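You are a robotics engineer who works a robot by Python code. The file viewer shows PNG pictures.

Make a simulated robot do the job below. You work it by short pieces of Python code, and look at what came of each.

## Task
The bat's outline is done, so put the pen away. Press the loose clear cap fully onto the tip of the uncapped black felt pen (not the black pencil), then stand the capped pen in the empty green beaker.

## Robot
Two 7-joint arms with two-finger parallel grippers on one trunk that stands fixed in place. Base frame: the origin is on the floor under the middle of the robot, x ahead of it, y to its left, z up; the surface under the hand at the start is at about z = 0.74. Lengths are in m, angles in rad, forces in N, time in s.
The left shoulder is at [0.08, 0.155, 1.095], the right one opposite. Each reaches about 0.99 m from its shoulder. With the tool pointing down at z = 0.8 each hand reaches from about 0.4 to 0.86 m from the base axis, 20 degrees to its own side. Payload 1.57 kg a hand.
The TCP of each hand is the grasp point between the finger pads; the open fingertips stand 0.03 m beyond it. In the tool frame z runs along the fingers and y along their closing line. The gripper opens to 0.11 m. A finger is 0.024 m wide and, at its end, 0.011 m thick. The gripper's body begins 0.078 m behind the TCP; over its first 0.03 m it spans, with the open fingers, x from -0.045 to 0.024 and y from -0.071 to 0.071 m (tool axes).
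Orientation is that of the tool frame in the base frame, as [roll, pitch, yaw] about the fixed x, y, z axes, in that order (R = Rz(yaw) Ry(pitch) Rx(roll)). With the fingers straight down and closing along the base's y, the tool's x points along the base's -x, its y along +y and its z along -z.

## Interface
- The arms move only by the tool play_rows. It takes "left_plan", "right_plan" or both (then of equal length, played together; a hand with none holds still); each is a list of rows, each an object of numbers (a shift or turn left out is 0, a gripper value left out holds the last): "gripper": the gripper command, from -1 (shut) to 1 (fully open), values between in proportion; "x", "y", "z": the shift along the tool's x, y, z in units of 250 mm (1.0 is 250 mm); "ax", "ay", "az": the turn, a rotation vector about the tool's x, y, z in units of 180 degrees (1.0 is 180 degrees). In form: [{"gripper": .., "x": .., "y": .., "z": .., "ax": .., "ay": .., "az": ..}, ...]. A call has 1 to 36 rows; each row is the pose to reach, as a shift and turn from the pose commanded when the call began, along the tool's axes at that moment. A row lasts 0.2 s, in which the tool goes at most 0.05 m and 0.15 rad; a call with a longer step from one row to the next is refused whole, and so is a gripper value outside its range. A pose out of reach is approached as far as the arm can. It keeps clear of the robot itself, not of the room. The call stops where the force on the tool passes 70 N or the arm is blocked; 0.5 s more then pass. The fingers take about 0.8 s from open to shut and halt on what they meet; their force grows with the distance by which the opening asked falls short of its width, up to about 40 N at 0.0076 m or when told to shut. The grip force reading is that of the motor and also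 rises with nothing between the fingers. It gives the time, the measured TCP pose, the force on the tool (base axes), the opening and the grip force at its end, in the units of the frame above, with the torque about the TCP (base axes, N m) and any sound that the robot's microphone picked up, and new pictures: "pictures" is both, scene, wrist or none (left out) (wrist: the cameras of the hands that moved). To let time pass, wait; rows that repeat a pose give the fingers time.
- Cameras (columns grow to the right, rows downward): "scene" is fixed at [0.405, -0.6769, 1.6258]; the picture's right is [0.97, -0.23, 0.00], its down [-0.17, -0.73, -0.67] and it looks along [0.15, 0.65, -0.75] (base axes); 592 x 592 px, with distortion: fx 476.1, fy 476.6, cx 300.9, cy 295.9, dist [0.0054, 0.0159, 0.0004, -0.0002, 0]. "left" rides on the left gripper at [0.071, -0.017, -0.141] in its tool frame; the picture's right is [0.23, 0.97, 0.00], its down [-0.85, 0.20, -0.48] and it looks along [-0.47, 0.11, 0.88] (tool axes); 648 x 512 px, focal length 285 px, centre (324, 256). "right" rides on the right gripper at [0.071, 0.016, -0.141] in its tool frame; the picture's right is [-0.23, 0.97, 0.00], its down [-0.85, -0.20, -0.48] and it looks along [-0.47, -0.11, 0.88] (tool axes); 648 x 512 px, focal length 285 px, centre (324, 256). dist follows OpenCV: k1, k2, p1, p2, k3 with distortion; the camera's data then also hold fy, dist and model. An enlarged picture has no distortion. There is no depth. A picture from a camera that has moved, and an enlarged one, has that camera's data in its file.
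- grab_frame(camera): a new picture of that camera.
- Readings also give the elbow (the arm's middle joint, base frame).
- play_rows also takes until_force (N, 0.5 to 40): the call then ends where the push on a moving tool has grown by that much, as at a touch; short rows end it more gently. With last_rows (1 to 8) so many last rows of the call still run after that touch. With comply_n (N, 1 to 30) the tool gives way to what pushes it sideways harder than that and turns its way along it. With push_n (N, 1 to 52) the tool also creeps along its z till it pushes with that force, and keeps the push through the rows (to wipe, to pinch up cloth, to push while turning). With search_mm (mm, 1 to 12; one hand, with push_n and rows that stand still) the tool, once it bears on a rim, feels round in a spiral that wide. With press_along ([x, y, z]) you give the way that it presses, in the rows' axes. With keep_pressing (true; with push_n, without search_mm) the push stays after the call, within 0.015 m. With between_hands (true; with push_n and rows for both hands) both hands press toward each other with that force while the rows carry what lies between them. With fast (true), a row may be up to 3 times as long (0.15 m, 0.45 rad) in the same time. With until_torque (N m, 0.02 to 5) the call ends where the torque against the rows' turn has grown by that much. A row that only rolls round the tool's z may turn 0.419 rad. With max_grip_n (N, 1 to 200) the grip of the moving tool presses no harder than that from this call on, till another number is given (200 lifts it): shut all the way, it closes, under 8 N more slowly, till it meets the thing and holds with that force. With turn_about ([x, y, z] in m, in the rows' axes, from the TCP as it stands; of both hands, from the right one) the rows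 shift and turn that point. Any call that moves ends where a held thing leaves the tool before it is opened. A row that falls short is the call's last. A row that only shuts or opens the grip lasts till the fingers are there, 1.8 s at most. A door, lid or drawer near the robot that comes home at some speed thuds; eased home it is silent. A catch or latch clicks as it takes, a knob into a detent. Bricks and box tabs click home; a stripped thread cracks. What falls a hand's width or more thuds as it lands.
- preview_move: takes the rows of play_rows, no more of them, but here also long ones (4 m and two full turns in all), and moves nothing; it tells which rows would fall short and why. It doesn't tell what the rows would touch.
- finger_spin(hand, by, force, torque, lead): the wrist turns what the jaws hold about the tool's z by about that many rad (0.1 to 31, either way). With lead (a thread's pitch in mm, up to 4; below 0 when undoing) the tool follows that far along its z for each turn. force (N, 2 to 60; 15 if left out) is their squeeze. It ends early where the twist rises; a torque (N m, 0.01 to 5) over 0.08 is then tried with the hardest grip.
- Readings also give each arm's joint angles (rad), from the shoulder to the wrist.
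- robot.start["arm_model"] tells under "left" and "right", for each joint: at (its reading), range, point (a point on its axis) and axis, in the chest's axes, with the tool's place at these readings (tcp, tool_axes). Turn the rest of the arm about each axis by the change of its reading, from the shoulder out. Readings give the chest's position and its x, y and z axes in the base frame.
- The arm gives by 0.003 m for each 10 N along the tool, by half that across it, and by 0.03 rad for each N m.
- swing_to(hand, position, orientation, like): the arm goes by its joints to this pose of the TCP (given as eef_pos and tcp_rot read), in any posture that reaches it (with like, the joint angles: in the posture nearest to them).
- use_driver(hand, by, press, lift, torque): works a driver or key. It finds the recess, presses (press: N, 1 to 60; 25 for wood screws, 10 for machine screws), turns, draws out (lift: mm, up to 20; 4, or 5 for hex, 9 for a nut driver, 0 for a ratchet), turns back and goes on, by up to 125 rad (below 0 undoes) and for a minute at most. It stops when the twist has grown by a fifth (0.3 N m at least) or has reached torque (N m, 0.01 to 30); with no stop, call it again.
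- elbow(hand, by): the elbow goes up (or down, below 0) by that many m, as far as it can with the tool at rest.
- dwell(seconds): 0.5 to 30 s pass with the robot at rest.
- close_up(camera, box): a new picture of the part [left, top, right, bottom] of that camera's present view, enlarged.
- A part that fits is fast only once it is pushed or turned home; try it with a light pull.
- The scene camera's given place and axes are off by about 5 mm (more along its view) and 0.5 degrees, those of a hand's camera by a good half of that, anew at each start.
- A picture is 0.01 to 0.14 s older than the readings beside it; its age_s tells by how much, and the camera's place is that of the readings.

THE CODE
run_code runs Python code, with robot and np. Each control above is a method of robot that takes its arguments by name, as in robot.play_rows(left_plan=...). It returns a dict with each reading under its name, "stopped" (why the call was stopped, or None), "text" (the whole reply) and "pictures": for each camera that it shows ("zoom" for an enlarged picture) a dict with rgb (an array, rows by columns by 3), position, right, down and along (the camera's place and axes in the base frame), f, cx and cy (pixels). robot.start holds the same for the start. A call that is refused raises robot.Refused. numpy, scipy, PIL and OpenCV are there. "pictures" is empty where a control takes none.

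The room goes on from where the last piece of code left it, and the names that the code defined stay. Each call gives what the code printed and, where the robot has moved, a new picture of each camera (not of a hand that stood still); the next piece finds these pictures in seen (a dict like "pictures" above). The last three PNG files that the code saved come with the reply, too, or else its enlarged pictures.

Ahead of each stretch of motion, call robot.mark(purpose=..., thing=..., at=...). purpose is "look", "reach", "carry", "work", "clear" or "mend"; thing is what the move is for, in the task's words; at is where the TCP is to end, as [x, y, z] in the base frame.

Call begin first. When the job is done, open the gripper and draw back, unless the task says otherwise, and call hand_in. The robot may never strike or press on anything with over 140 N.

Request:
begin()

```text
The code runs in /workdir/runs/start0.
time_s: 0.0
left_eef_pos: [0.5268, 0.1327, 1.1518]
left_tcp_rot: [-3.141, -0.001, 3.141]
left_ft_force: [-0.3, -0.3, -0.5]
left_wrist_torque: [0.04, 0.03, 0.01]
left_gripper_width: 0.1099
left_grip_force: 0.1
left_joint angles: [-0.155, 0.183, 0.002, 1.745, -0.168, 1.241, 0.213]
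left_elbow: [0.1889, 0.1985, 1.4696]
right_eef_pos: [0.5808, -0.3627, 1.0589]
right_tcp_rot: [3.141, -0.001, -3.141]
right_ft_force: [-0.4, -0.6, 0.5]
right_wrist_torque: [-0.01, -0.01, 0.0]
right_gripper_width: 0.11
right_grip_force: 0.0
right_joint angles: [0.321, 0.414, -0.016, 1.573, -0.162, 1.107, -0.265]
right_elbow: [0.2631, -0.272, 1.4284]
chest position: [0.083, -0.0003, 1.0936]
chest axes: [[1.0, -0.0002, -0.0031], [0.0002, 1.0, 0.0005], [0.0031, -0.0005, 1.0]]
at 0 s; pictures: scene, right, left
```

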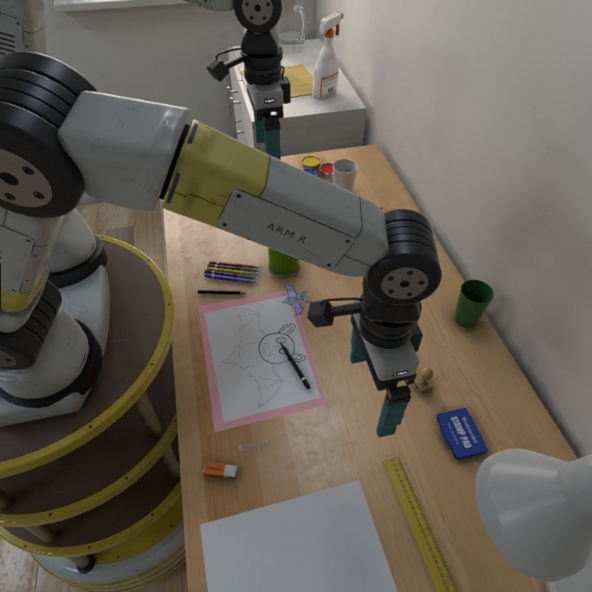

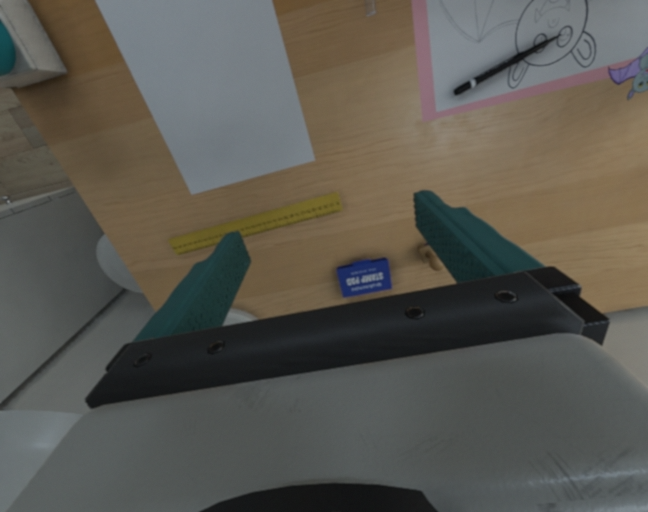

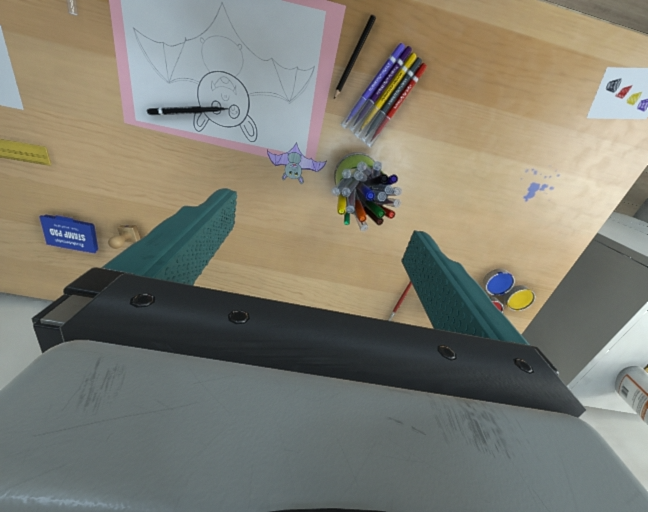

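```python
import numpy as np, json
from PIL import Image
S=robot.start
print(S.keys())
for k,v in S['pictures'].items():
    print(k,{a:(b if a!='rgb' else b.shape) for a,b in v.items()})
print(json.dumps(S['arm_model'],default=lambda x:np.asarray(x).tolist()))
def save(p,name): Image.fromarray(np.asarray(p['rgb']).astype(np.uint8)).save(name)
z1=robot.close_up(camera='scene',box=[205,400,305,500])['pictures']['zoom']; save(z1,'z1.png')
z2=robot.close_up(camera='scene',box=[245,315,345,415])['pictures']['zoom']; save(z2,'z2.png')
z3=robot.close_up(camera='scene',box=[425,255,525,355])['pictures']['zoom']; save(z3,'z3.png')
print({a:(b if a!='rgb' else b.shape) for a,b in z1.items()})
```

```text
dict_keys(['stopped', 'text', 'time_s', 'left_eef_pos', 'left_tcp_rot', 'left_ft_force', 'left_wrist_torque', 'left_gripper_width', 'left_grip_force', 'left_joint angles', 'left_elbow', 'right_eef_pos', 'right_tcp_rot', 'right_ft_force', 'right_wrist_torque', 'right_gripper_width', 'right_grip_force', 'right_joint angles', 'right_elbow', 'chest position', 'chest axes', 'pictures', 'arm_model'])
scene {'position': array([ 0.405 , -0.6769,  1.6258]), 'right': array([ 0.9736, -0.2283,  0.    ]), 'down': array([-0.1705, -0.727 , -0.6652]), 'along': array([ 0.1518,  0.6476, -0.7467]), 'f': 476.1, 'cx': 300.9, 'cy': 295.9, 'fy': 476.6, 'dist': array([ 0.0054,  0.0159,  0.0004, -0.0002,  0.    ]), 'model': 'radial', 'age_s': 0.117, 'rgb': (592, 592, 3)}
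right {'position': array([ 0.5113, -0.3443,  1.1987]), 'right': array([0.2285, 0.9735, 0.0015]), 'down': array([ 0.8558, -0.2016,  0.4765]), 'along': array([ 0.4642, -0.1076, -0.8792]), 'f': 285.3, 'cx': 324.0, 'cy': 256.0, 'age_s': 0.111, 'rgb': (512, 648, 3)}
left {'position': array([0.4579, 0.1156, 1.2922]), 'right': array([-2.269e-01,  9.739e-01,  3.000e-04]), 'down': array([0.8559, 0.1994, 0.4771]), 'along': array([ 0.4645,  0.1085, -0.8788]), 'f': 285.3, 'cx': 324.0, 'cy': 256.0, 'age_s': 0.105, 'rgb': (512, 648, 3)}
{"left": {"at": [-0.15516, 0.18378, 0.00105, 1.74446, -0.16755, 1.24075, 0.21241], "range": [[-2.25147, 2.25147], [-1.46608, 2.05949], [-2.56563, 2.56563], [0.03491, 2.56563], [-2.86234, 2.86234], [-2.00713, 2.00713], [-3.00197, 3.00197]], "point": [[-0.0029, 0.1316, -0.1478], [-0.0033, 0.1555, 0.0003], [0.0175, 0.1707, 0.1151], [0.1037, 0.1993, 0.377], [0.22, 0.1807, 0.3775], [0.4391, 0.1335, 0.302], [0.4395, 0.1334, 0.232]], "axis": [[-0.003, 0.1598, 0.9871], [0.155, 0.9753, -0.1574], [-0.1775, -0.1292, -0.9756], [0.156, 0.9751, -0.1576], [-0.9264, 0.1998, 0.3193], [0.211, 0.9775, 0.0005], [-0.005, 0.0005, 1.0]], "slides": [false, false, false, false, false, false, false], "tcp": [0.4403, 0.1333, 0.059], "tool_axes": [[-1.0, 0.0003, -0.005], [0.0003, 1.0, -0.0005], [0.005, -0.0005, -1.0]]}, "right": {"at": [0.32062, 0.41329, -0.01484, 1.57202, -0.16162, 1.10671, -0.26512], "range": [[-2.25147, 2.25147], [-1.46608, 2.05949], [-2.56563, 2.56563], [0.03491, 2.56563], [-2.86234, 2.86234], [-2.00713, 2.00713], [-3.00197, 3.00197]], "point": [[-0.0029, -0.1306, -0.1477], [-0.0033, -0.1545, 0.0004], [0.0412, -0.1863, 0.1046], [0.1785, -0.2696, 0.3306], [0.2894, -0.3061, 0.3153], [0.494, -0.3617, 0.2105], [0.4944, -0.3617, 0.1406]], "axis": [[0.003, 0.1588,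 -0.9873], [0.3147, 0.937, 0.1517], [0.3785, -0.2704, 0.8852], [0.3276, 0.9336, 0.1451], [0.8652, -0.2347, -0.4431], [0.2622, 0.965, 0.0008], [0.0051, -0.0005, -1.0]], "slides": [false, false, false, false, false, false, false], "tcp": [0.4952, -0.3618, -0.0324], "tool_axes": [[-1.0, 0.0002, -0.0051], [0.0002, 1.0, -0.0005], [0.0051, -0.0005, -1.0]]}}
{'position': array([ 0.405 , -0.6769,  1.6258]), 'right': array([ 0.9736, -0.2283,  0.    ]), 'down': array([-0.1705, -0.727 , -0.6652]), 'along': array([ 0.1518,  0.6476, -0.7467]), 'f': 2818.8, 'cx': 567.4, 'cy': -614.0, 'age_s': 0.117, 'rgb': (592, 592, 3)}
at 0 s; pictures: z1.png, z2.png, z3.png
```

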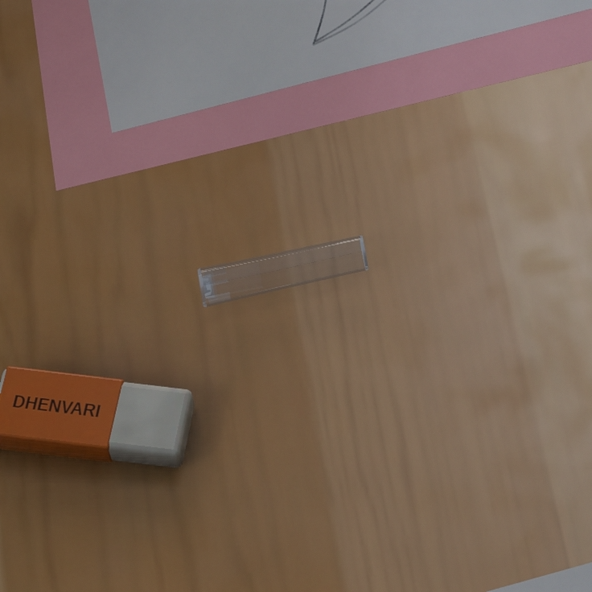

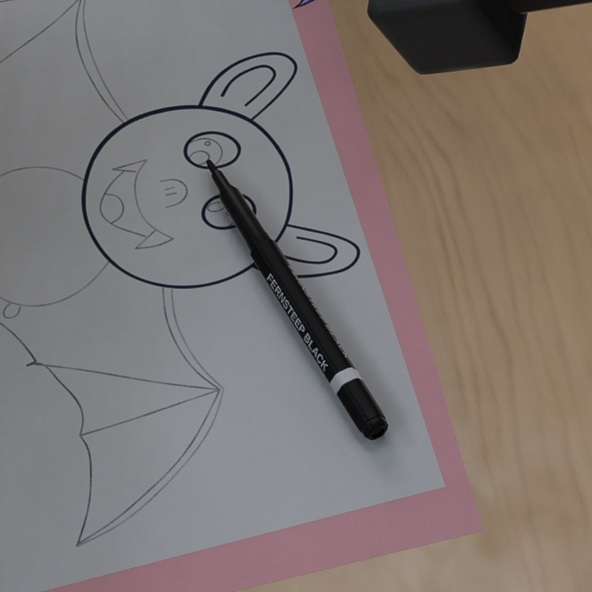

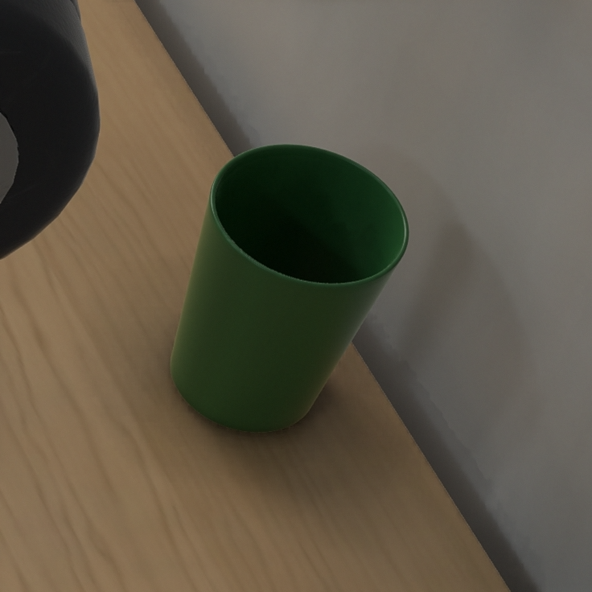

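```python
z4=robot.close_up(camera='left',box=[135,60,243,145])['pictures']['zoom']; save(z4,'z4.png')
z5=robot.close_up(camera='right',box=[445,10,573,111])['pictures']['zoom']; save(z5,'z5.png')
z6=robot.close_up(camera='right',box=[330,0,438,85])['pictures']['zoom']; save(z6,'z6.png')
for z in (z4,z5,z6): print({a:(b if a!='rgb' else b.shape) for a,b in z.items()})
```

```text
{'position': array([0.4579, 0.1156, 1.2922]), 'right': array([-2.269e-01,  9.739e-01,  3.000e-04]), 'down': array([0.8559, 0.1994, 0.4771]), 'along': array([ 0.4645,  0.1085, -0.8788]), 'f': 1712.0, 'cx': 1134.0, 'cy': 1177.0, 'age_s': 0.105, 'rgb': (512, 648, 3)}
{'position': array([ 0.5113, -0.3443,  1.1987]), 'right': array([0.2285, 0.9735, 0.0015]), 'down': array([ 0.8558, -0.2016,  0.4765]), 'along': array([ 0.4642, -0.1076, -0.8792]), 'f': 1444.5, 'cx': -612.6, 'cy': 1245.7, 'age_s': 0.111, 'rgb': (512, 648, 3)}
{'position': array([ 0.5113, -0.3443,  1.1987]), 'right': array([0.2285, 0.9735, 0.0015]), 'down': array([ 0.8558, -0.2016,  0.4765]), 'along': array([ 0.4642, -0.1076, -0.8792]), 'f': 1712.0, 'cx': -36.0, 'cy': 1536.0, 'age_s': 0.111, 'rgb': (512, 648, 3)}
at 0 s; pictures: z4.png, z5.png, z6.png
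```

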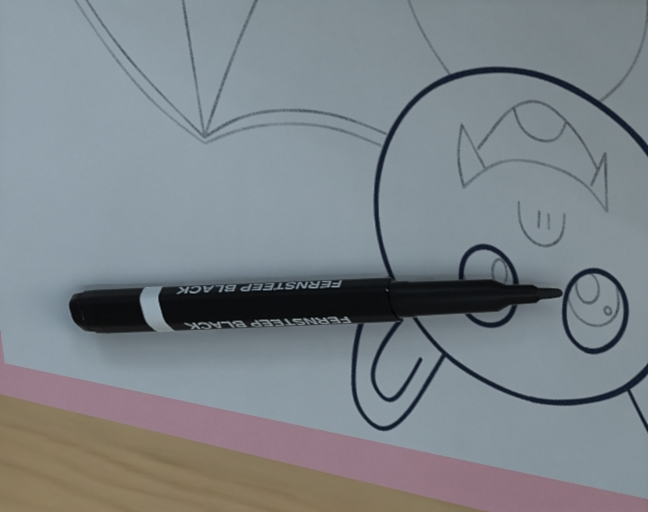

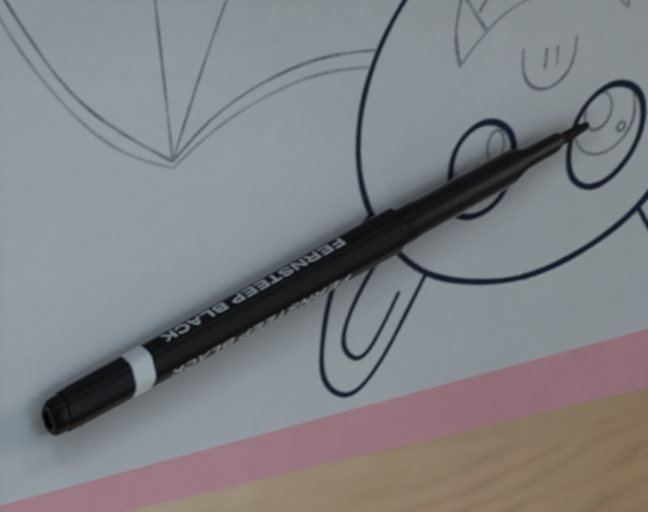

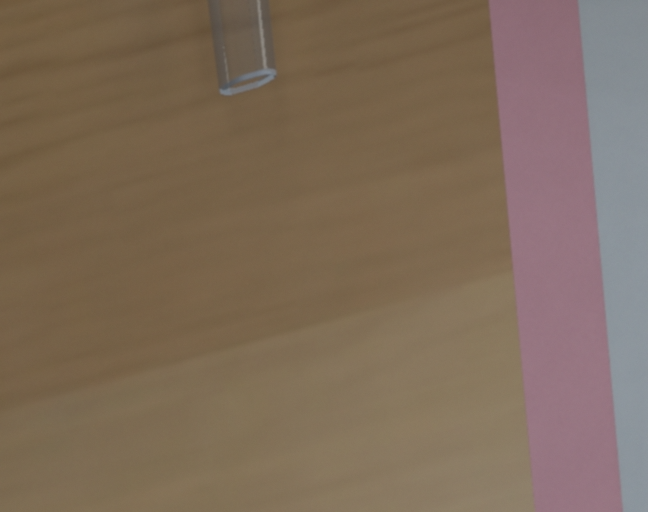

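```python
z7=robot.close_up(camera='left',box=[320,35,460,150])['pictures']['zoom']; save(z7,'z7.png')
z8=robot.close_up(camera='left',box=[30,0,138,85])['pictures']['zoom']; save(z8,'z8.png')
z9=robot.close_up(camera='scene',box=[190,225,290,325])['pictures']['zoom']; save(z9,'z9.png')
```

```text
at 0 s; pictures: z7.png, z8.png, z9.png
```

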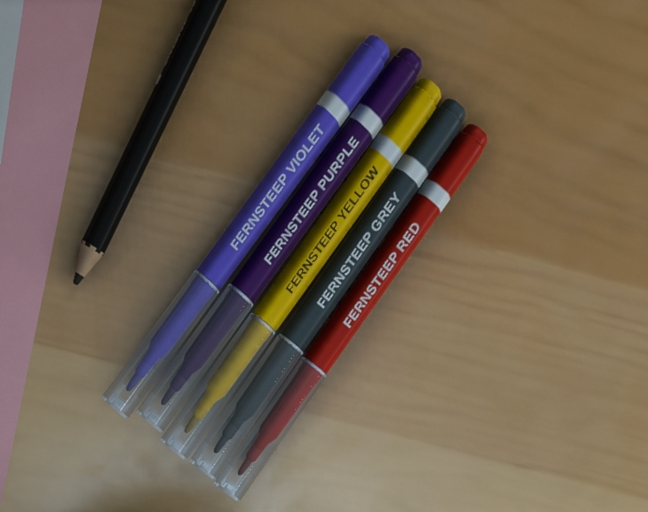

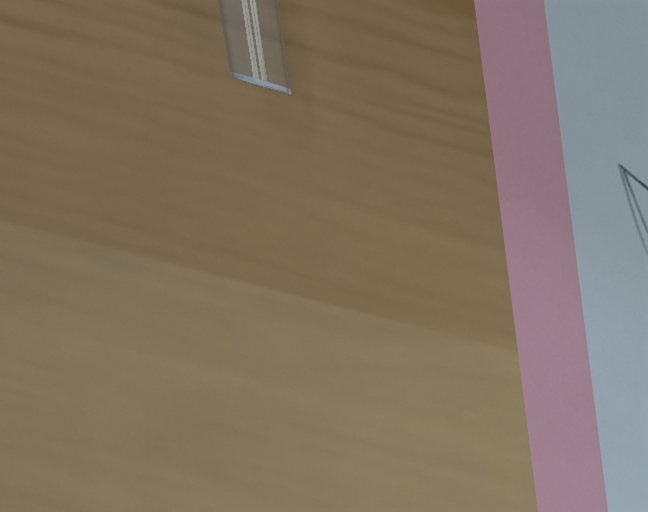

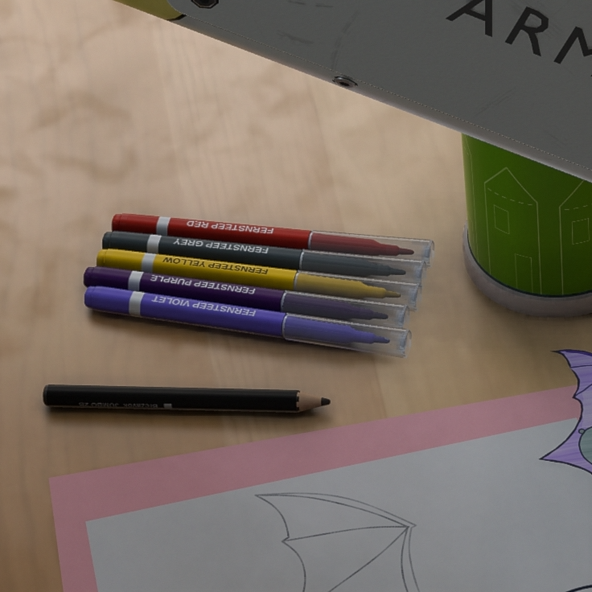

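```python
import cv2
from scipy.spatial.transform import Rotation as Rot
np.set_printoptions(precision=4,suppress=True)
def ray(p,u,v):
    fx=p['f']; fy=p.get('fy',fx)
    if 'dist' in p and p['dist'] is not None:
        K=np.array([[fx,0,p['cx']],[0,fy,p['cy']],[0,0,1]])
        x,y=cv2.undistortPoints(np.array([[[u,v]]],float),K,np.asarray(p['dist'],float))[0,0]
    else:
        x=(u-p['cx'])/fx; y=(v-p['cy'])/fy
    d=np.asarray(p['along'])+x*np.asarray(p['right'])+y*np.asarray(p['down'])
    return np.asarray(p['position'],float),d/np.linalg.norm(d)
def onz(p,u,v,z):
    o,d=ray(p,u,v); return o+d*(z-o[2])/d[2]
def tri(obs):
    A=np.zeros((3,3));b=np.zeros(3);rs=[ray(*o) for o in obs]
    for o,d in rs:
        M=np.eye(3)-np.outer(d,d);A+=M;b+=M@o
    X=np.linalg.solve(A,b)
    return X,np.array([np.linalg.norm(np.cross(X-o,d)) for o,d in rs])
def proj(p,X):
    d=np.asarray(X)-p['position']; z=d@p['along']
    return np.array([p['cx']+p['f']*(d@p['right'])/z,p['cy']+p.get('fy',p['f'])*(d@p['down'])/z])
print('wing pt',tri([(z2,219,389),(z4,205,136),(z5,173,161)]),tri([(z4,205,136),(z5,173,161)]))
print('eye dot',tri([(z2,207.5,143.5),(z4,607.5,311),(z5,621,126)]),tri([(z4,607.5,311),(z5,621,126)]))
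print('tip',tri([(z2,208,160),(z4,563,293),(z5,588,124)]),tri([(z4,563,293),(z5,588,124)]))
print('butt',tri([(z2,377,433),(z4,71,311),(z5,49,418)]),tri([(z4,71,311),(z5,49,418)]))
print('shoulder',tri([(z4,394,299),(z5,402,230)]))
print('cap mouth',tri([(z1,364,253),(z6,248,82),(z8,260,83)]),tri([(z6,248,82),(z8,260,83)]))
for z in (0.745,):
    print('cap scene',onz(z1,364,253,z),onz(z1,203,288,z))
    print('pen scene',onz(z2,208,160,z),onz(z2,377,433,z))
    print('pen left',onz(z4,563,293,z),onz(z4,71,311,z))
    print('pen right',onz(z5,588,124,z),onz(z5,49,418,z))
    print('cap mouth r/l',onz(z6,248,82,z),onz(z8,260,83,z))
    print('capped red', onz(z7,477,128,z),onz(z7,314,366,z),onz(z7,240,473,z),onz(z7,227,492,z))
```

```text
wing pt (array([ 0.4901, -0.1371,  0.7451]), array([0.0025, 0.0009, 0.0031])) (array([ 0.4904, -0.1358,  0.7488]), array([0.0012, 0.0012]))
eye dot (array([ 0.5083, -0.027 ,  0.7439]), array([0.0028, 0.0009, 0.0033])) (array([ 0.5085, -0.0262,  0.7476]), array([0.0013, 0.0013]))
tip (array([ 0.5062, -0.0384,  0.7487]), array([0.0027, 0.0009, 0.0032])) (array([ 0.5063, -0.0375,  0.7522]), array([0.0013, 0.0013]))
butt (array([ 0.5408, -0.1716,  0.7521]), array([0.0029, 0.0006, 0.0031])) (array([ 0.5409, -0.17  ,  0.7562]), array([0.0005, 0.0005]))
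shoulder (array([ 0.5183, -0.0823,  0.7557]), array([0.0014, 0.0014]))
cap mouth (array([ 0.4321, -0.2691,  0.7512]), array([0.0026, 0.0034, 0.0013])) (array([ 0.4328, -0.2668,  0.756 ]), array([0.001, 0.001]))
cap scene [ 0.4319 -0.2691  0.745 ] [ 0.3787 -0.2689  0.745 ]
pen scene [ 0.5059 -0.039   0.745 ] [ 0.5406 -0.1706  0.745 ]
pen left [ 0.5057 -0.0397  0.745 ] [ 0.5421 -0.176   0.745 ]
pen right [ 0.5075 -0.0323  0.745 ] [ 0.5422 -0.1655  0.745 ]
cap mouth r/l [ 0.4319 -0.2647  0.745 ] [ 0.4312 -0.2749  0.745 ]
capped red [0.3704 0.26   0.745 ] [0.4567 0.2285 0.745 ] [0.5002 0.2123 0.745 ] [0.5083 0.2093 0.745 ]
at 0 s; pictures: none, as the robot has not moved
```

```python
za=robot.close_up(camera='scene',box=[335,320,455,440])['pictures']['zoom']; save(za,'za.png')
zb=robot.close_up(camera='left',box=[310,140,490,282])['pictures']['zoom']; save(zb,'zb.png')
zc=robot.close_up(camera='scene',box=[190,20,330,160])['pictures']['zoom']; save(zc,'zc.png')
# beaker fit
from scipy.optimize import least_squares
rim=[(211,195),(220,168),(245,151),(285,144),(330,151),(370,172),(398,202),(409,235),(398,265),(370,280),(335,285),(290,279),(250,260),(222,231)]
base=[(171,365),(176,388),(193,410),(220,426),(255,432),(285,428),(303,418)]
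def circ(p,pts,z):
    P=np.array([onz(p,u,v,z)[:2] for u,v in pts])
    r=least_squares(lambda q:np.linalg.norm(P-q[:2],axis=1)-q[2],[*P.mean(0),0.03]); return r.x,np.abs(r.fun).max()
print('base',circ(z3,base,0.742))
for z in (0.82,0.83,0.84,0.85,0.86): print(z,circ(z3,rim,z))
sc=S['pictures']['scene']; rc=S['pictures']['right']; lc=S['pictures']['left']
print('table far edge',onz(z3,135,0,0.742),onz(z3,510,590,0.742))
print('near edge',onz(sc,165,230,0.742),onz(sc,188,590,0.742))
print('eraser',onz(z1,190,390,0.755),onz(z1,5,368,0.755),onz(z1,180,467,0.742))
for z in (0.9,1.0,1.1,1.2): print('lamp',z,onz(sc,478,490,z),onz(sc,520,450,z))
print(onz(rc,235,315,0.76),[onz(rc,115,255,z) for z in (0.0,0.3,0.74,1.0)])
```

```text
base (array([ 0.9504, -0.0713,  0.028 ]), np.float64(0.000553175542510994))
0.82 (array([ 0.9644, -0.0556,  0.037 ]), np.float64(0.0010120210988544334))
0.83 (array([ 0.9574, -0.0633,  0.0366]), np.float64(0.0009994618893619522))
0.84 (array([ 0.9505, -0.071 ,  0.0361]), np.float64(0.0009869026797315883))
0.85 (array([ 0.9435, -0.0787,  0.0356]), np.float64(0.0009743434702424447))
0.86 (array([ 0.9366, -0.0864,  0.0352]), np.float64(0.0009617842607203553))
table far edge [1.0029 0.1427 0.742 ] [ 1.0025 -0.1892  0.742 ]
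near edge [0.2669 0.4208 0.742 ] [ 0.2655 -0.4813  0.742 ]
eraser [ 0.3702 -0.3058  0.755 ] [ 0.3144 -0.2854  0.755 ] [ 0.3632 -0.3239  0.742 ]
lamp 0.9 [ 0.7217 -0.4856  0.9   ] [ 0.8155 -0.4438  0.9   ]
lamp 1.0 [ 0.6781 -0.512   1.    ] [ 0.7589 -0.4759  1.    ]
lamp 1.1 [ 0.6345 -0.5383  1.1   ] [ 0.7024 -0.508   1.1   ]
lamp 1.2 [ 0.5908 -0.5647  1.2   ] [ 0.6458 -0.5401  1.2   ]
[ 0.8314 -0.5987  0.76  ] [array([ 0.9106, -1.4588,  0.    ]), array([ 0.8107, -1.1799,  0.3   ]), array([ 0.6641, -0.7708,  0.74  ]), array([ 0.5775, -0.529 ,  1.    ])]
at 0 s; pictures: za.png, zb.png, zc.png
```

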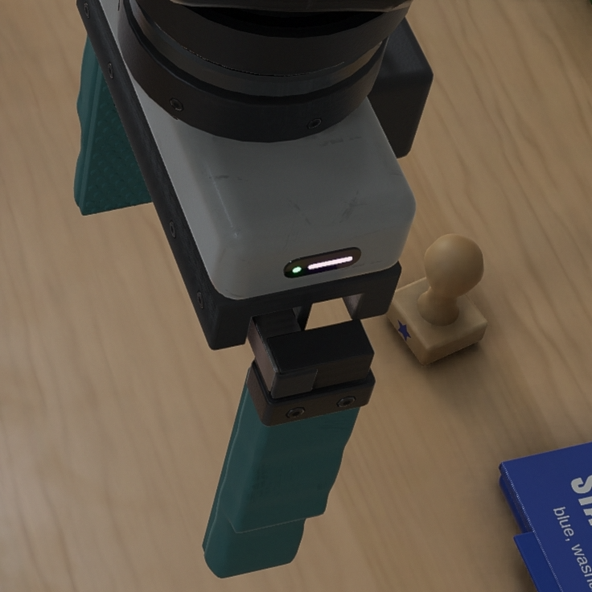

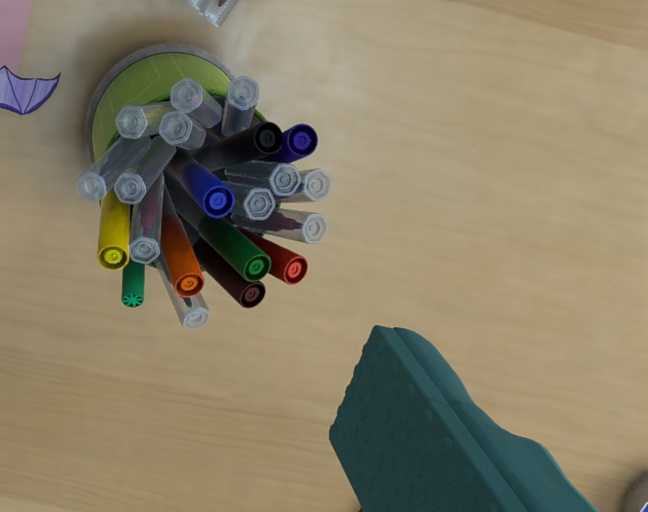

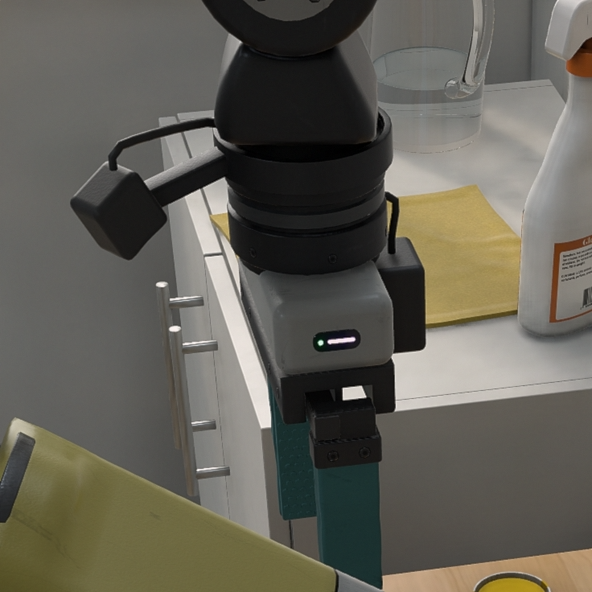

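```python
from scipy.spatial.transform import Slerp, RotationSpline
from scipy.interpolate import CubicSpline, PchipInterpolator
Z=np.array([0,0,1.])
def hd(a): a=np.radians(a); return np.array([np.cos(a),np.sin(a),0])
def Rlean(d,phi,side):
    phi=np.radians(phi); z=np.sin(phi)*d-np.cos(phi)*Z; x=side*(np.cos(phi)*d+np.sin(phi)*Z)
    return np.column_stack([x,np.cross(z,x),z])
def meas(r,h): return np.array(r[h+'_eef_pos'],float),Rot.from_euler('xyz',r[h+'_tcp_rot']).as_matrix()
cmd={h:meas(S,h) for h in ('left','right')}
grip={'left':1.0,'right':1.0}
def gcmd(w): return 2*w/0.11-1
def rows(h,poses,gs=None,base=None):
    p0,R0=base or cmd[h]; out=[]
    for i,(p,R) in enumerate(poses):
        s=R0.T@(np.asarray(p)-p0)/0.25; a=Rot.from_matrix(R0.T@R).as_rotvec()/np.pi
        r=dict(x=float(s[0]),y=float(s[1]),z=float(s[2]),ax=float(a[0]),ay=float(a[1]),az=float(a[2]))
        if gs is not None and gs[i] is not None: r['gripper']=float(gs[i])
        out.append(r)
    return out
AM=S['arm_model']; CP=np.array(S['chest position']); CA=np.array(S['chest axes']).T
def fk(h,q):
    m=AM[h]; R=np.eye(3); t=np.zeros(3); pts=[]
    for i in range(7):
        p=np.array(m['point'][i]); a=np.array(m['axis'][i]); a=a/np.linalg.norm(a)
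        pts.append(CP+CA@(R@p+t))
        Ri=Rot.from_rotvec(a*(q[i]-m['at'][i])).as_matrix()
        t=R@(p-Ri@p)+t; R=R@Ri
    return CP+CA@(R@np.array(m['tcp'])+t),CA@R@np.array(m['tool_axes']).T,np.array(pts)
def ik(h,p,R,q0):
    rg=np.array(AM[h]['range'])
    def f(q):
        a,b,_=fk(h,q); return np.r_[(a-p)*10,Rot.from_matrix(R.T@b).as_rotvec()*3,0.03*(q-q0)]
    r=least_squares(f,np.clip(q0,rg[:,0]+1e-3,rg[:,1]-1e-3),bounds=(rg[:,0],rg[:,1])); return r.x,np.linalg.norm(r.fun[:6])
def lin(a,b,n):
    sl=Slerp([0,1],Rot.from_matrix([a[1],b[1]]))
    return [(a[0]+(b[0]-a[0])*t,sl(t).as_matrix()) for t in np.linspace(0,1,n+1)[1:]]
def follow(h,keys,q,a=None):
    a=a or cmd[h]
    for k in keys:
        for p,R in lin(a,k,8): q,e=ik(h,p,R,q)
        print(h,k[0],q,round(e,4),'elbow',fk(h,q)[2][3]); a=k
    return q
pen_d=np.array([0.5062-0.5408,-0.0384+0.1716,0]); pen_d/=np.linalg.norm(pen_d); print(np.degrees(np.arctan2(pen_d[1],pen_d[0])))
phi=20
KL=[(np.array([0.538,-0.15,0.772]),Rlean(pen_d,phi,1)),(np.array([0.56,-0.11,0.87]),Rlean(hd(215),phi,1))]
KR=[(np.array([0.39,-0.269,0.772]),Rlean(hd(0),phi,-1)),(np.array([0.56,-0.11,0.87])+hd(215)*0.10,Rlean(hd(35),phi,-1))]
def Rbeak(az,phi,side):
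    f=hd(az); phi=np.radians(phi); z=np.cos(phi)*f-np.sin(phi)*Z; x=side*(-np.cos(phi)*Z-np.sin(phi)*f)
    return np.column_stack([x,np.cross(z,x),z])
BL=[(np.array([0.925,-0.065,0.99]),Rbeak(-15,phi,1)),(np.array([0.925,-0.065,0.875]),Rbeak(-15,phi,1))]
BR=[(np.array([0.75,-0.15,0.95]),Rlean(hd(110),phi,-1)@Rot.from_euler('x',-40,degrees=True).as_matrix()),(np.array([0.925,-0.075,0.99]),Rbeak(10,phi,-1)),(np.array([0.925,-0.075,0.875]),Rbeak(10,phi,-1))]
print(BR[0][1])
follow('left',KL+BL,np.array(S['left_joint angles']))
follow('right',KR+BR,np.array(S['right_joint angles']))
print(robot.preview_move(left_plan=rows('left',KL),right_plan=rows('right',KR))['text'])
```

```text
104.56132227054803
[[ 0.3214 -0.6447 -0.6936]
 [-0.883  -0.4686  0.0264]
 [-0.342   0.604  -0.7198]]
left [ 0.538 -0.15   0.772] [-0.5404  1.1898  0.1813  1.3711 -0.584   1.0687 -0.2565] 0.0002 elbow [ 0.4004 -0.0251  1.2352]
left [ 0.56 -0.11  0.87] [-0.3613  0.9137  0.0195  1.5212  0.1572  0.9619  0.9028] 0.0001 elbow [0.3919 0.0712 1.3193]
left [ 0.925 -0.065  0.99 ] [-0.5321  1.1286 -0.5387  1.2508 -0.2959 -0.3829  0.5857] 0.0001 elbow [0.4073 0.0094 1.2573]
left [ 0.925 -0.065  0.875] [-0.5177  1.3546 -0.5844  1.1734 -0.1391 -0.5031  0.5446] 0.0 elbow [ 0.429  -0.0087  1.174 ]
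right [ 0.39  -0.269  0.772] [ 0.4162  0.7044 -0.1021  2.5656 -0.1986 -0.4924 -0.3187] 0.1346 elbow [ 0.3371 -0.3151  1.3457]
right [ 0.4781 -0.1674  0.87  ] [ 0.3728  0.4531  0.2231  2.4199 -0.3316  0.0067 -0.4875] 0.0002 elbow [ 0.2741 -0.2744  1.4152]
right [ 0.75 -0.15  0.95] [-0.0314  1.3177 -0.1256  0.4033 -0.002   2.0071 -2.0335] 0.8576 elbow [ 0.469  -0.1573  1.1555]
right [ 0.925 -0.075  0.99 ] [-0.1026  1.5736  1.0889  0.0349 -1.3814  0.4791 -3.002 ] 1.1918 elbow [ 0.4663 -0.0786  1.087 ]
right [ 0.925 -0.075  0.875] [-0.0554  1.7813  1.2523  0.0349 -1.5718  0.1891 -3.002 ] 1.0763 elbow [ 0.4582 -0.083   1.0106]
right hand would fall short: row 1, 2 (row 1: joint 4 at its end (1 is at the shoulder); short by 0.033 m and 0.035 rad; another posture of the arm reaches the last pose)
at 0 s; pictures: scene
```

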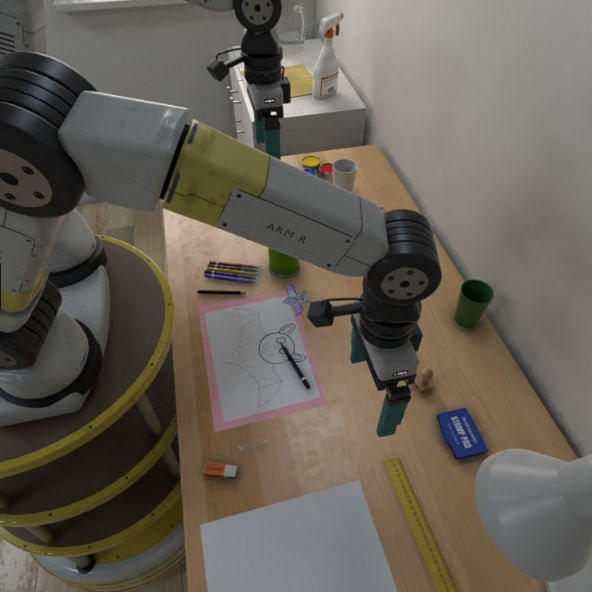

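```python
def pv(**k):
    r=robot.preview_move(**k); return r['text'].split('\n')[0]
def tcp_for(g,R,dz=0.022): return np.asarray(g)-R[:,2]*dz
for phl,phr in ((20,0),(20,5),(20,8),(25,0),(25,5),(0,0)):
    RL0=Rlean(pen_d,phl,1); RR0=Rlean(hd(0),phr,-1)
    gL=np.array([0.5408,-0.1712,0.748])+pen_d*0.024; gR=np.array([0.395,-0.269,0.748])
    RL1=Rlean(hd(215),phl,1); RR1=Rlean(hd(35),phr,-1)
    gR1=np.array([0.46,-0.21,0.82]); gL1=gR1+hd(35)*0.104
    KL=[(tcp_for(gL+Z*.05,RL0),RL0),(tcp_for(gL,RL0),RL0),(tcp_for(gL1+hd(35)*.06,RL1),RL1),(tcp_for(gL1,RL1),RL1)]
    KR=[(tcp_for(gR+Z*.05,RR0),RR0),(tcp_for(gR,RR0),RR0),(tcp_for(gR1,RR1),RR1),(tcp_for(gR1,RR1),RR1)]
    g=[gcmd(.04)]*2+[-0.8]*2
    print(phl,phr,pv(left_plan=rows('left',KL,g),right_plan=rows('right',KR,g)))
    if phl==20: follow('right',KR,np.array(S['right_joint angles']))
```

```text
20 0 every row is in reach
right [ 0.395 -0.269  0.82 ] [ 0.1783  0.532  -0.2022  2.4168 -0.3188  0.1541 -0.0365] 0.0002 elbow [ 0.3061 -0.2537  1.401 ]
right [ 0.395 -0.269  0.77 ] [ 0.1752  0.6897 -0.2281  2.3918 -0.3208  0.0187 -0.028 ] 0.0 elbow [ 0.3524 -0.2556  1.36  ]
right [ 0.46  -0.21   0.842] [ 0.1344  0.5412 -0.0131  2.2695 -0.4675  0.3416 -0.3145] 0.0001 elbow [ 0.3126 -0.2368  1.4011]
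right [ 0.46  -0.21   0.842] [ 0.1345  0.5412 -0.0131  2.2695 -0.4675  0.3416 -0.3145] 0.0 elbow [ 0.3126 -0.2368  1.4011]
20 5 every row is in reach
right [ 0.3931 -0.269   0.8199] [ 0.1784  0.5177 -0.229   2.4815 -0.2901  0.0142 -0.0876] 0.0002 elbow [ 0.3012 -0.2544  1.4043]
right [ 0.3931 -0.269   0.7699] [ 0.1854  0.6845 -0.2438  2.4547 -0.2841 -0.128  -0.0877] 0.0 elbow [ 0.3502 -0.2589  1.361 ]
right [ 0.4584 -0.2111  0.8419] [ 0.2035  0.5184  0.017   2.3211 -0.4572  0.234  -0.3642] 0.0001 elbow [ 0.3029 -0.2509  1.4042]
right [ 0.4584 -0.2111  0.8419] [ 0.2035  0.5184  0.017   2.3211 -0.4572  0.2341 -0.3642] 0.0 elbow [ 0.3029 -0.2509  1.4042]
20 8 every row is in reach
right [ 0.3919 -0.269   0.8198] [ 0.1924  0.5125 -0.2317  2.5189 -0.2656 -0.0713 -0.129 ] 0.0002 elbow [ 0.2989 -0.2574  1.405 ]
right [ 0.3919 -0.269   0.7698] [ 0.2063  0.6845 -0.2391  2.4906 -0.2583 -0.2169 -0.1322] 0.0 elbow [ 0.3489 -0.2643  1.3601]
right [ 0.4575 -0.2118  0.8418] [ 0.2581  0.5086  0.0474  2.3504 -0.4585  0.1713 -0.3906] 0.0001 elbow [ 0.2973 -0.2613  1.4048]
right [ 0.4575 -0.2118  0.8418] [ 0.2582  0.5086  0.0475  2.3503 -0.4585  0.1714 -0.3906] 0.0 elbow [ 0.2973 -0.2613  1.4048]
25 0 every row is in reach
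25 5 every row is in reach
0 0 left hand would fall short: row 4 (row 4: the arm would meet the other arm; short by 0.005 m and 0.0 rad; another posture of the arm reaches the last pose)
at 0 s; pictures: scene
```

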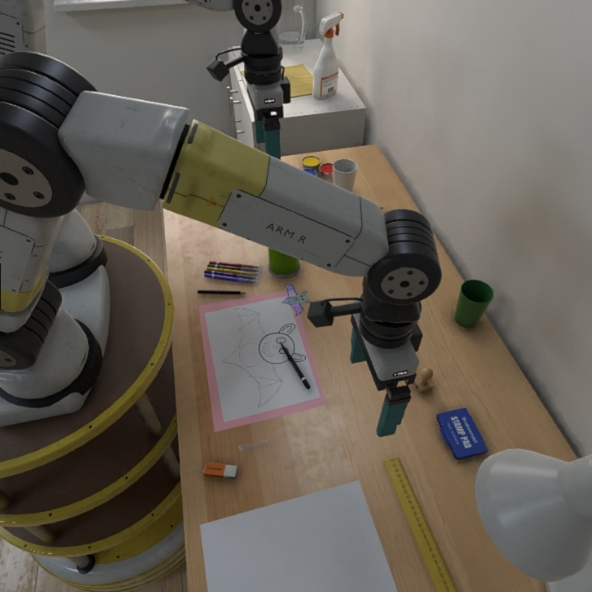

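```python
def ease(n):
    t=np.linspace(0,1,n+1)[1:]; return t*t*(3-2*t)
def seg(a,b,n,s=None):
    s=ease(n) if s is None else s
    sl=Slerp([0,1],Rot.from_matrix([a[1],b[1]]))
    return [(a[0]+(b[0]-a[0])*t,sl(min(1,max(0,t))).as_matrix()) for t in s]
def steps(h,P):
    Q=[cmd[h]]+P
    return max(np.linalg.norm(Q[i+1][0]-Q[i][0]) for i in range(len(P))),max(Rot.from_matrix(Q[i][1].T@Q[i+1][1]).magnitude() for i in range(len(P)))
def show(r):
    print('t',r['time_s'],'stopped',r['stopped'])
    for h in ('left','right'):
        if h+'_eef_pos' in r:
            p,R=meas(r,h)
            print(h,p,'dp',(p-cmd[h][0])*1000,'drot',Rot.from_matrix(R@cmd[h][1].T).as_rotvec(),'F',r[h+'_ft_force'],'T',r[h+'_wrist_torque'],'w',r[h+'_gripper_width'],'gf',r[h+'_grip_force'])
def play(L=None,Rr=None,gl=None,gr=None,**k):
    a={}
    if L is not None: a['left_plan']=rows('left',L,gl)
    if Rr is not None: a['right_plan']=rows('right',Rr,gr)
    r=robot.play_rows(**a,**k)
    for h,P in (('left',L),('right',Rr)):
        if P is not None: cmd[h]=(np.array(P[-1][0]),np.array(P[-1][1])) if r['stopped'] is None and not any(x in k for x in ('push_n','comply_n')) else meas(r,h)
    show(r); return r
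RL0=Rlean(pen_d,20,1); RR0=Rlean(hd(0),5,-1)
gL=np.array([0.5408,-0.1712,0.749])+pen_d*0.026; gR=np.array([0.395,-0.269,0.749])
preL=(tcp_for(gL+Z*.04,RL0),RL0); preR=(tcp_for(gR+Z*.04,RR0,0.025),RR0)
n=17
PL=seg(cmd['left'],preL,n); PR=seg(cmd['right'],preR,14)+[preR]*3
gl=[1+(gcmd(0.04)-1)*t for t in ease(n)]
print(steps('left',PL),steps('right',PR))
t=pv(left_plan=rows('left',PL,gl),right_plan=rows('right',PR,gl)); print(t)
if 'every row' in t:
    robot.mark(purpose='reach',thing='black felt pen (left hand) and clear cap (right hand)',at=tcp_for(gL,RL0).tolist())
    r=play(PL,PR,gl,gl); print(r['text'])
```

```text
(np.float64(0.03931036450521814), 0.11940039738614255) (np.float64(0.03434030364809301), 0.009393228268875497)
every row is in reach
t 4.5 stopped None
left [ 0.5362 -0.153   0.8094] dp [ 0.0451  0.3179 -0.2732] drot [-0.0004 -0.0026  0.0002] F [0.6, 0.1, -0.1] T [0.02, -0.02, 0.0] w 0.0402 gf 0.0
right [ 0.393  -0.2672  0.814 ] dp [0.1789 1.8    0.0951] drot [-0.0006  0.0003  0.0005] F [0.4, 1.2, 0.3] T [0.01, 0.0, 0.01] w 0.0399 gf 0.1
time_s: 4.5
left_eef_pos: [0.5362, -0.153, 0.8094]
left_tcp_rot: [3.139, -0.348, 1.826]
left_ft_force: [0.6, 0.1, -0.1]
left_wrist_torque: [0.02, -0.02, 0.0]
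left_gripper_width: 0.0402
left_grip_force: 0.0
left_joint angles: [-0.545, 1.114, 0.199, 1.412, -0.572, 1.107, -0.253]
left_elbow: [0.3893, -0.0168, 1.2635]
right_eef_pos: [0.393, -0.2672, 0.814]
right_tcp_rot: [-3.141, 0.087, -3.141]
right_ft_force: [0.4, 1.2, 0.3]
right_wrist_torque: [0.01, 0.0, 0.01]
right_gripper_width: 0.0399
right_grip_force: 0.1
right_joint angles: [0.159, 0.531, -0.246, 2.498, -0.326, -0.017, -0.044]
right_elbow: [0.305, -0.2495, 1.4013]
left joints allow a turn about the tool's z of: [2.967, -3.142]
right joints allow a turn about the tool's z of: [4.887, -4.189]
chest position: [0.0839, -0.0016, 1.0957]
chest axes: [[1.0, 0.0, -0.0033], [0.0, 1.0, 0.0012], [0.0033, -0.0012, 1.0]]
at 4 s; pictures: scene, right, left
```

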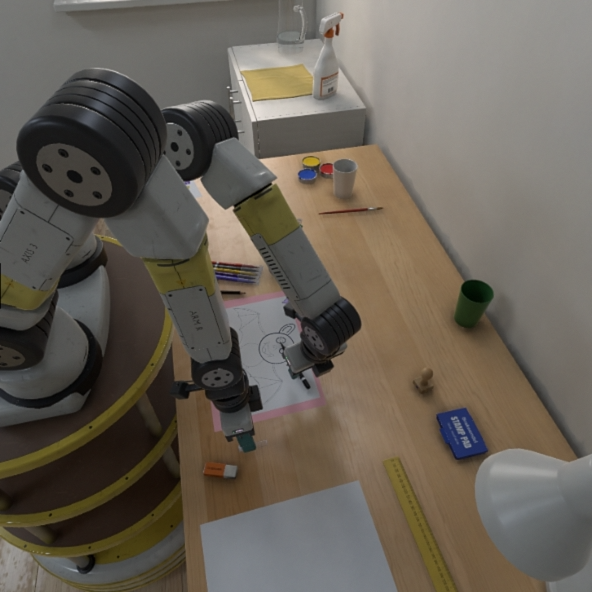

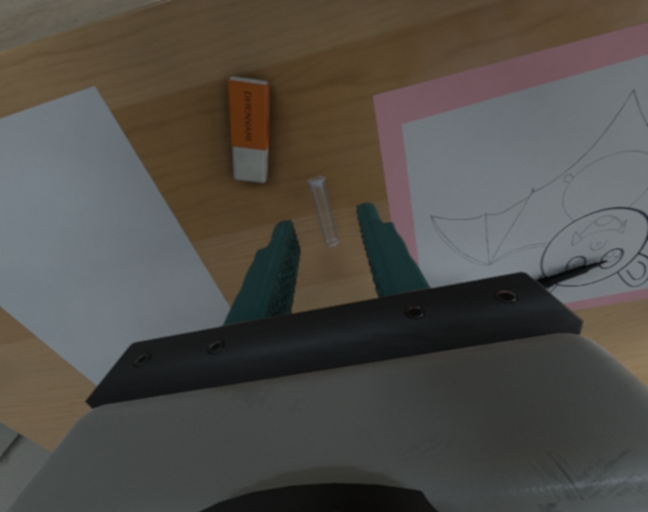

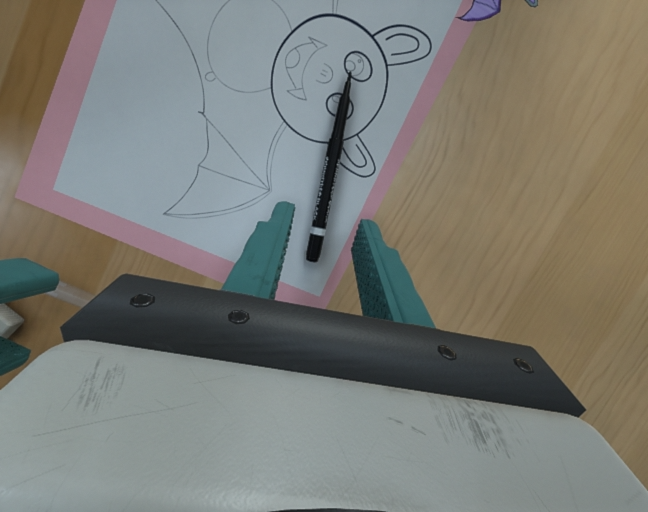

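```python
s1=dict(seen); r1=r
def zoom(cam,box,name):
    q=robot.close_up(camera=cam,box=box); z=q['pictures']['zoom']; save(z,name+'.png'); globals()[name]=z; return q
q=zoom('right',[260,165,400,276],'a1')
q=zoom('left',[260,170,400,281],'a2')
q=zoom('left',[270,45,410,156],'a3')
print(q['text'])
for z in (a1,a2,a3): print({a:(b if a!='rgb' else b.shape) for a,b in z.items()})
```

```text
4.61 times; it has an f, cx and cy of its own
{'position': array([ 0.3096, -0.2493,  0.9491]), 'right': array([0.2246, 0.9743, 0.0194]), 'down': array([ 0.8108, -0.198 ,  0.5509]), 'along': array([ 0.5404, -0.108 , -0.8344]), 'f': 1316.1, 'cx': 296.3, 'cy': 419.7, 'age_s': 0.116, 'rgb': (512, 648, 3)}
{'position': array([ 0.5162, -0.1409,  0.9661]), 'right': array([0.8883, 0.4528, 0.0772]), 'down': array([ 0.4376, -0.8853,  0.1578]), 'along': array([ 0.1398, -0.1064, -0.9844]), 'f': 1316.1, 'cx': 296.3, 'cy': 396.7, 'age_s': 0.11, 'rgb': (512, 648, 3)}
{'position': array([ 0.5162, -0.1409,  0.9661]), 'right': array([0.8883, 0.4528, 0.0772]), 'down': array([ 0.4376, -0.8853,  0.1578]), 'along': array([ 0.1398, -0.1064, -0.9844]), 'f': 1316.1, 'cx': 250.2, 'cy': 973.3, 'age_s': 0.11, 'rgb': (512, 648, 3)}
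at 4 s; pictures: a1.png, a2.png, a3.png
```

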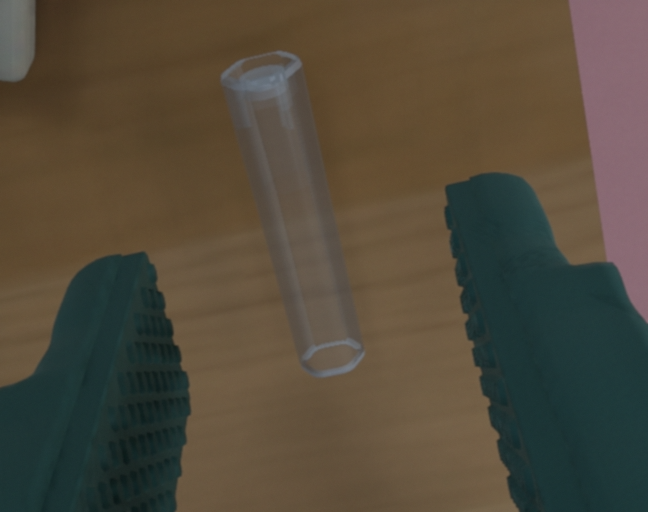

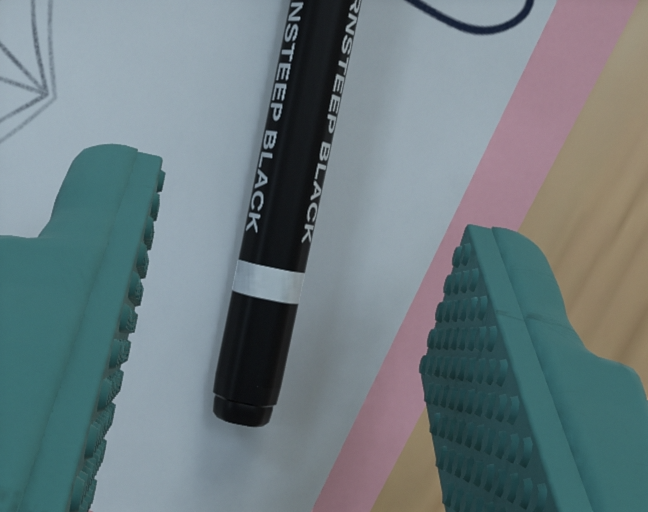

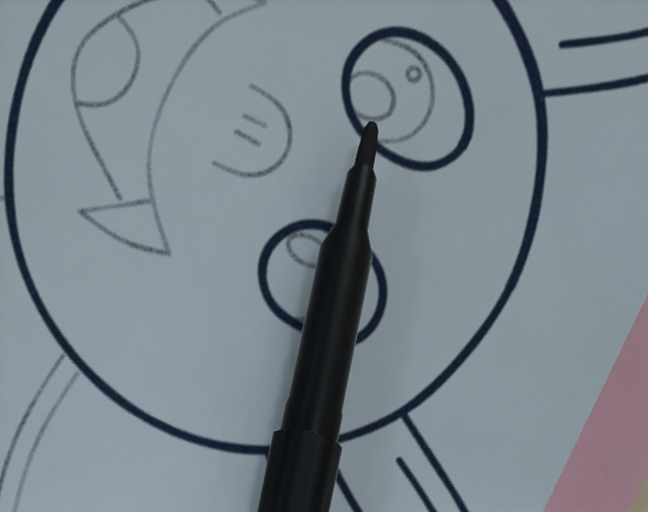

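```python
q=zoom('right',[420,165,640,339],'a4')
q=zoom('left',[150,95,290,226],'a5')
q=zoom('right',[350,70,458,155],'a6')
```

```text
at 4 s; pictures: a4.png, a5.png, a6.png
```

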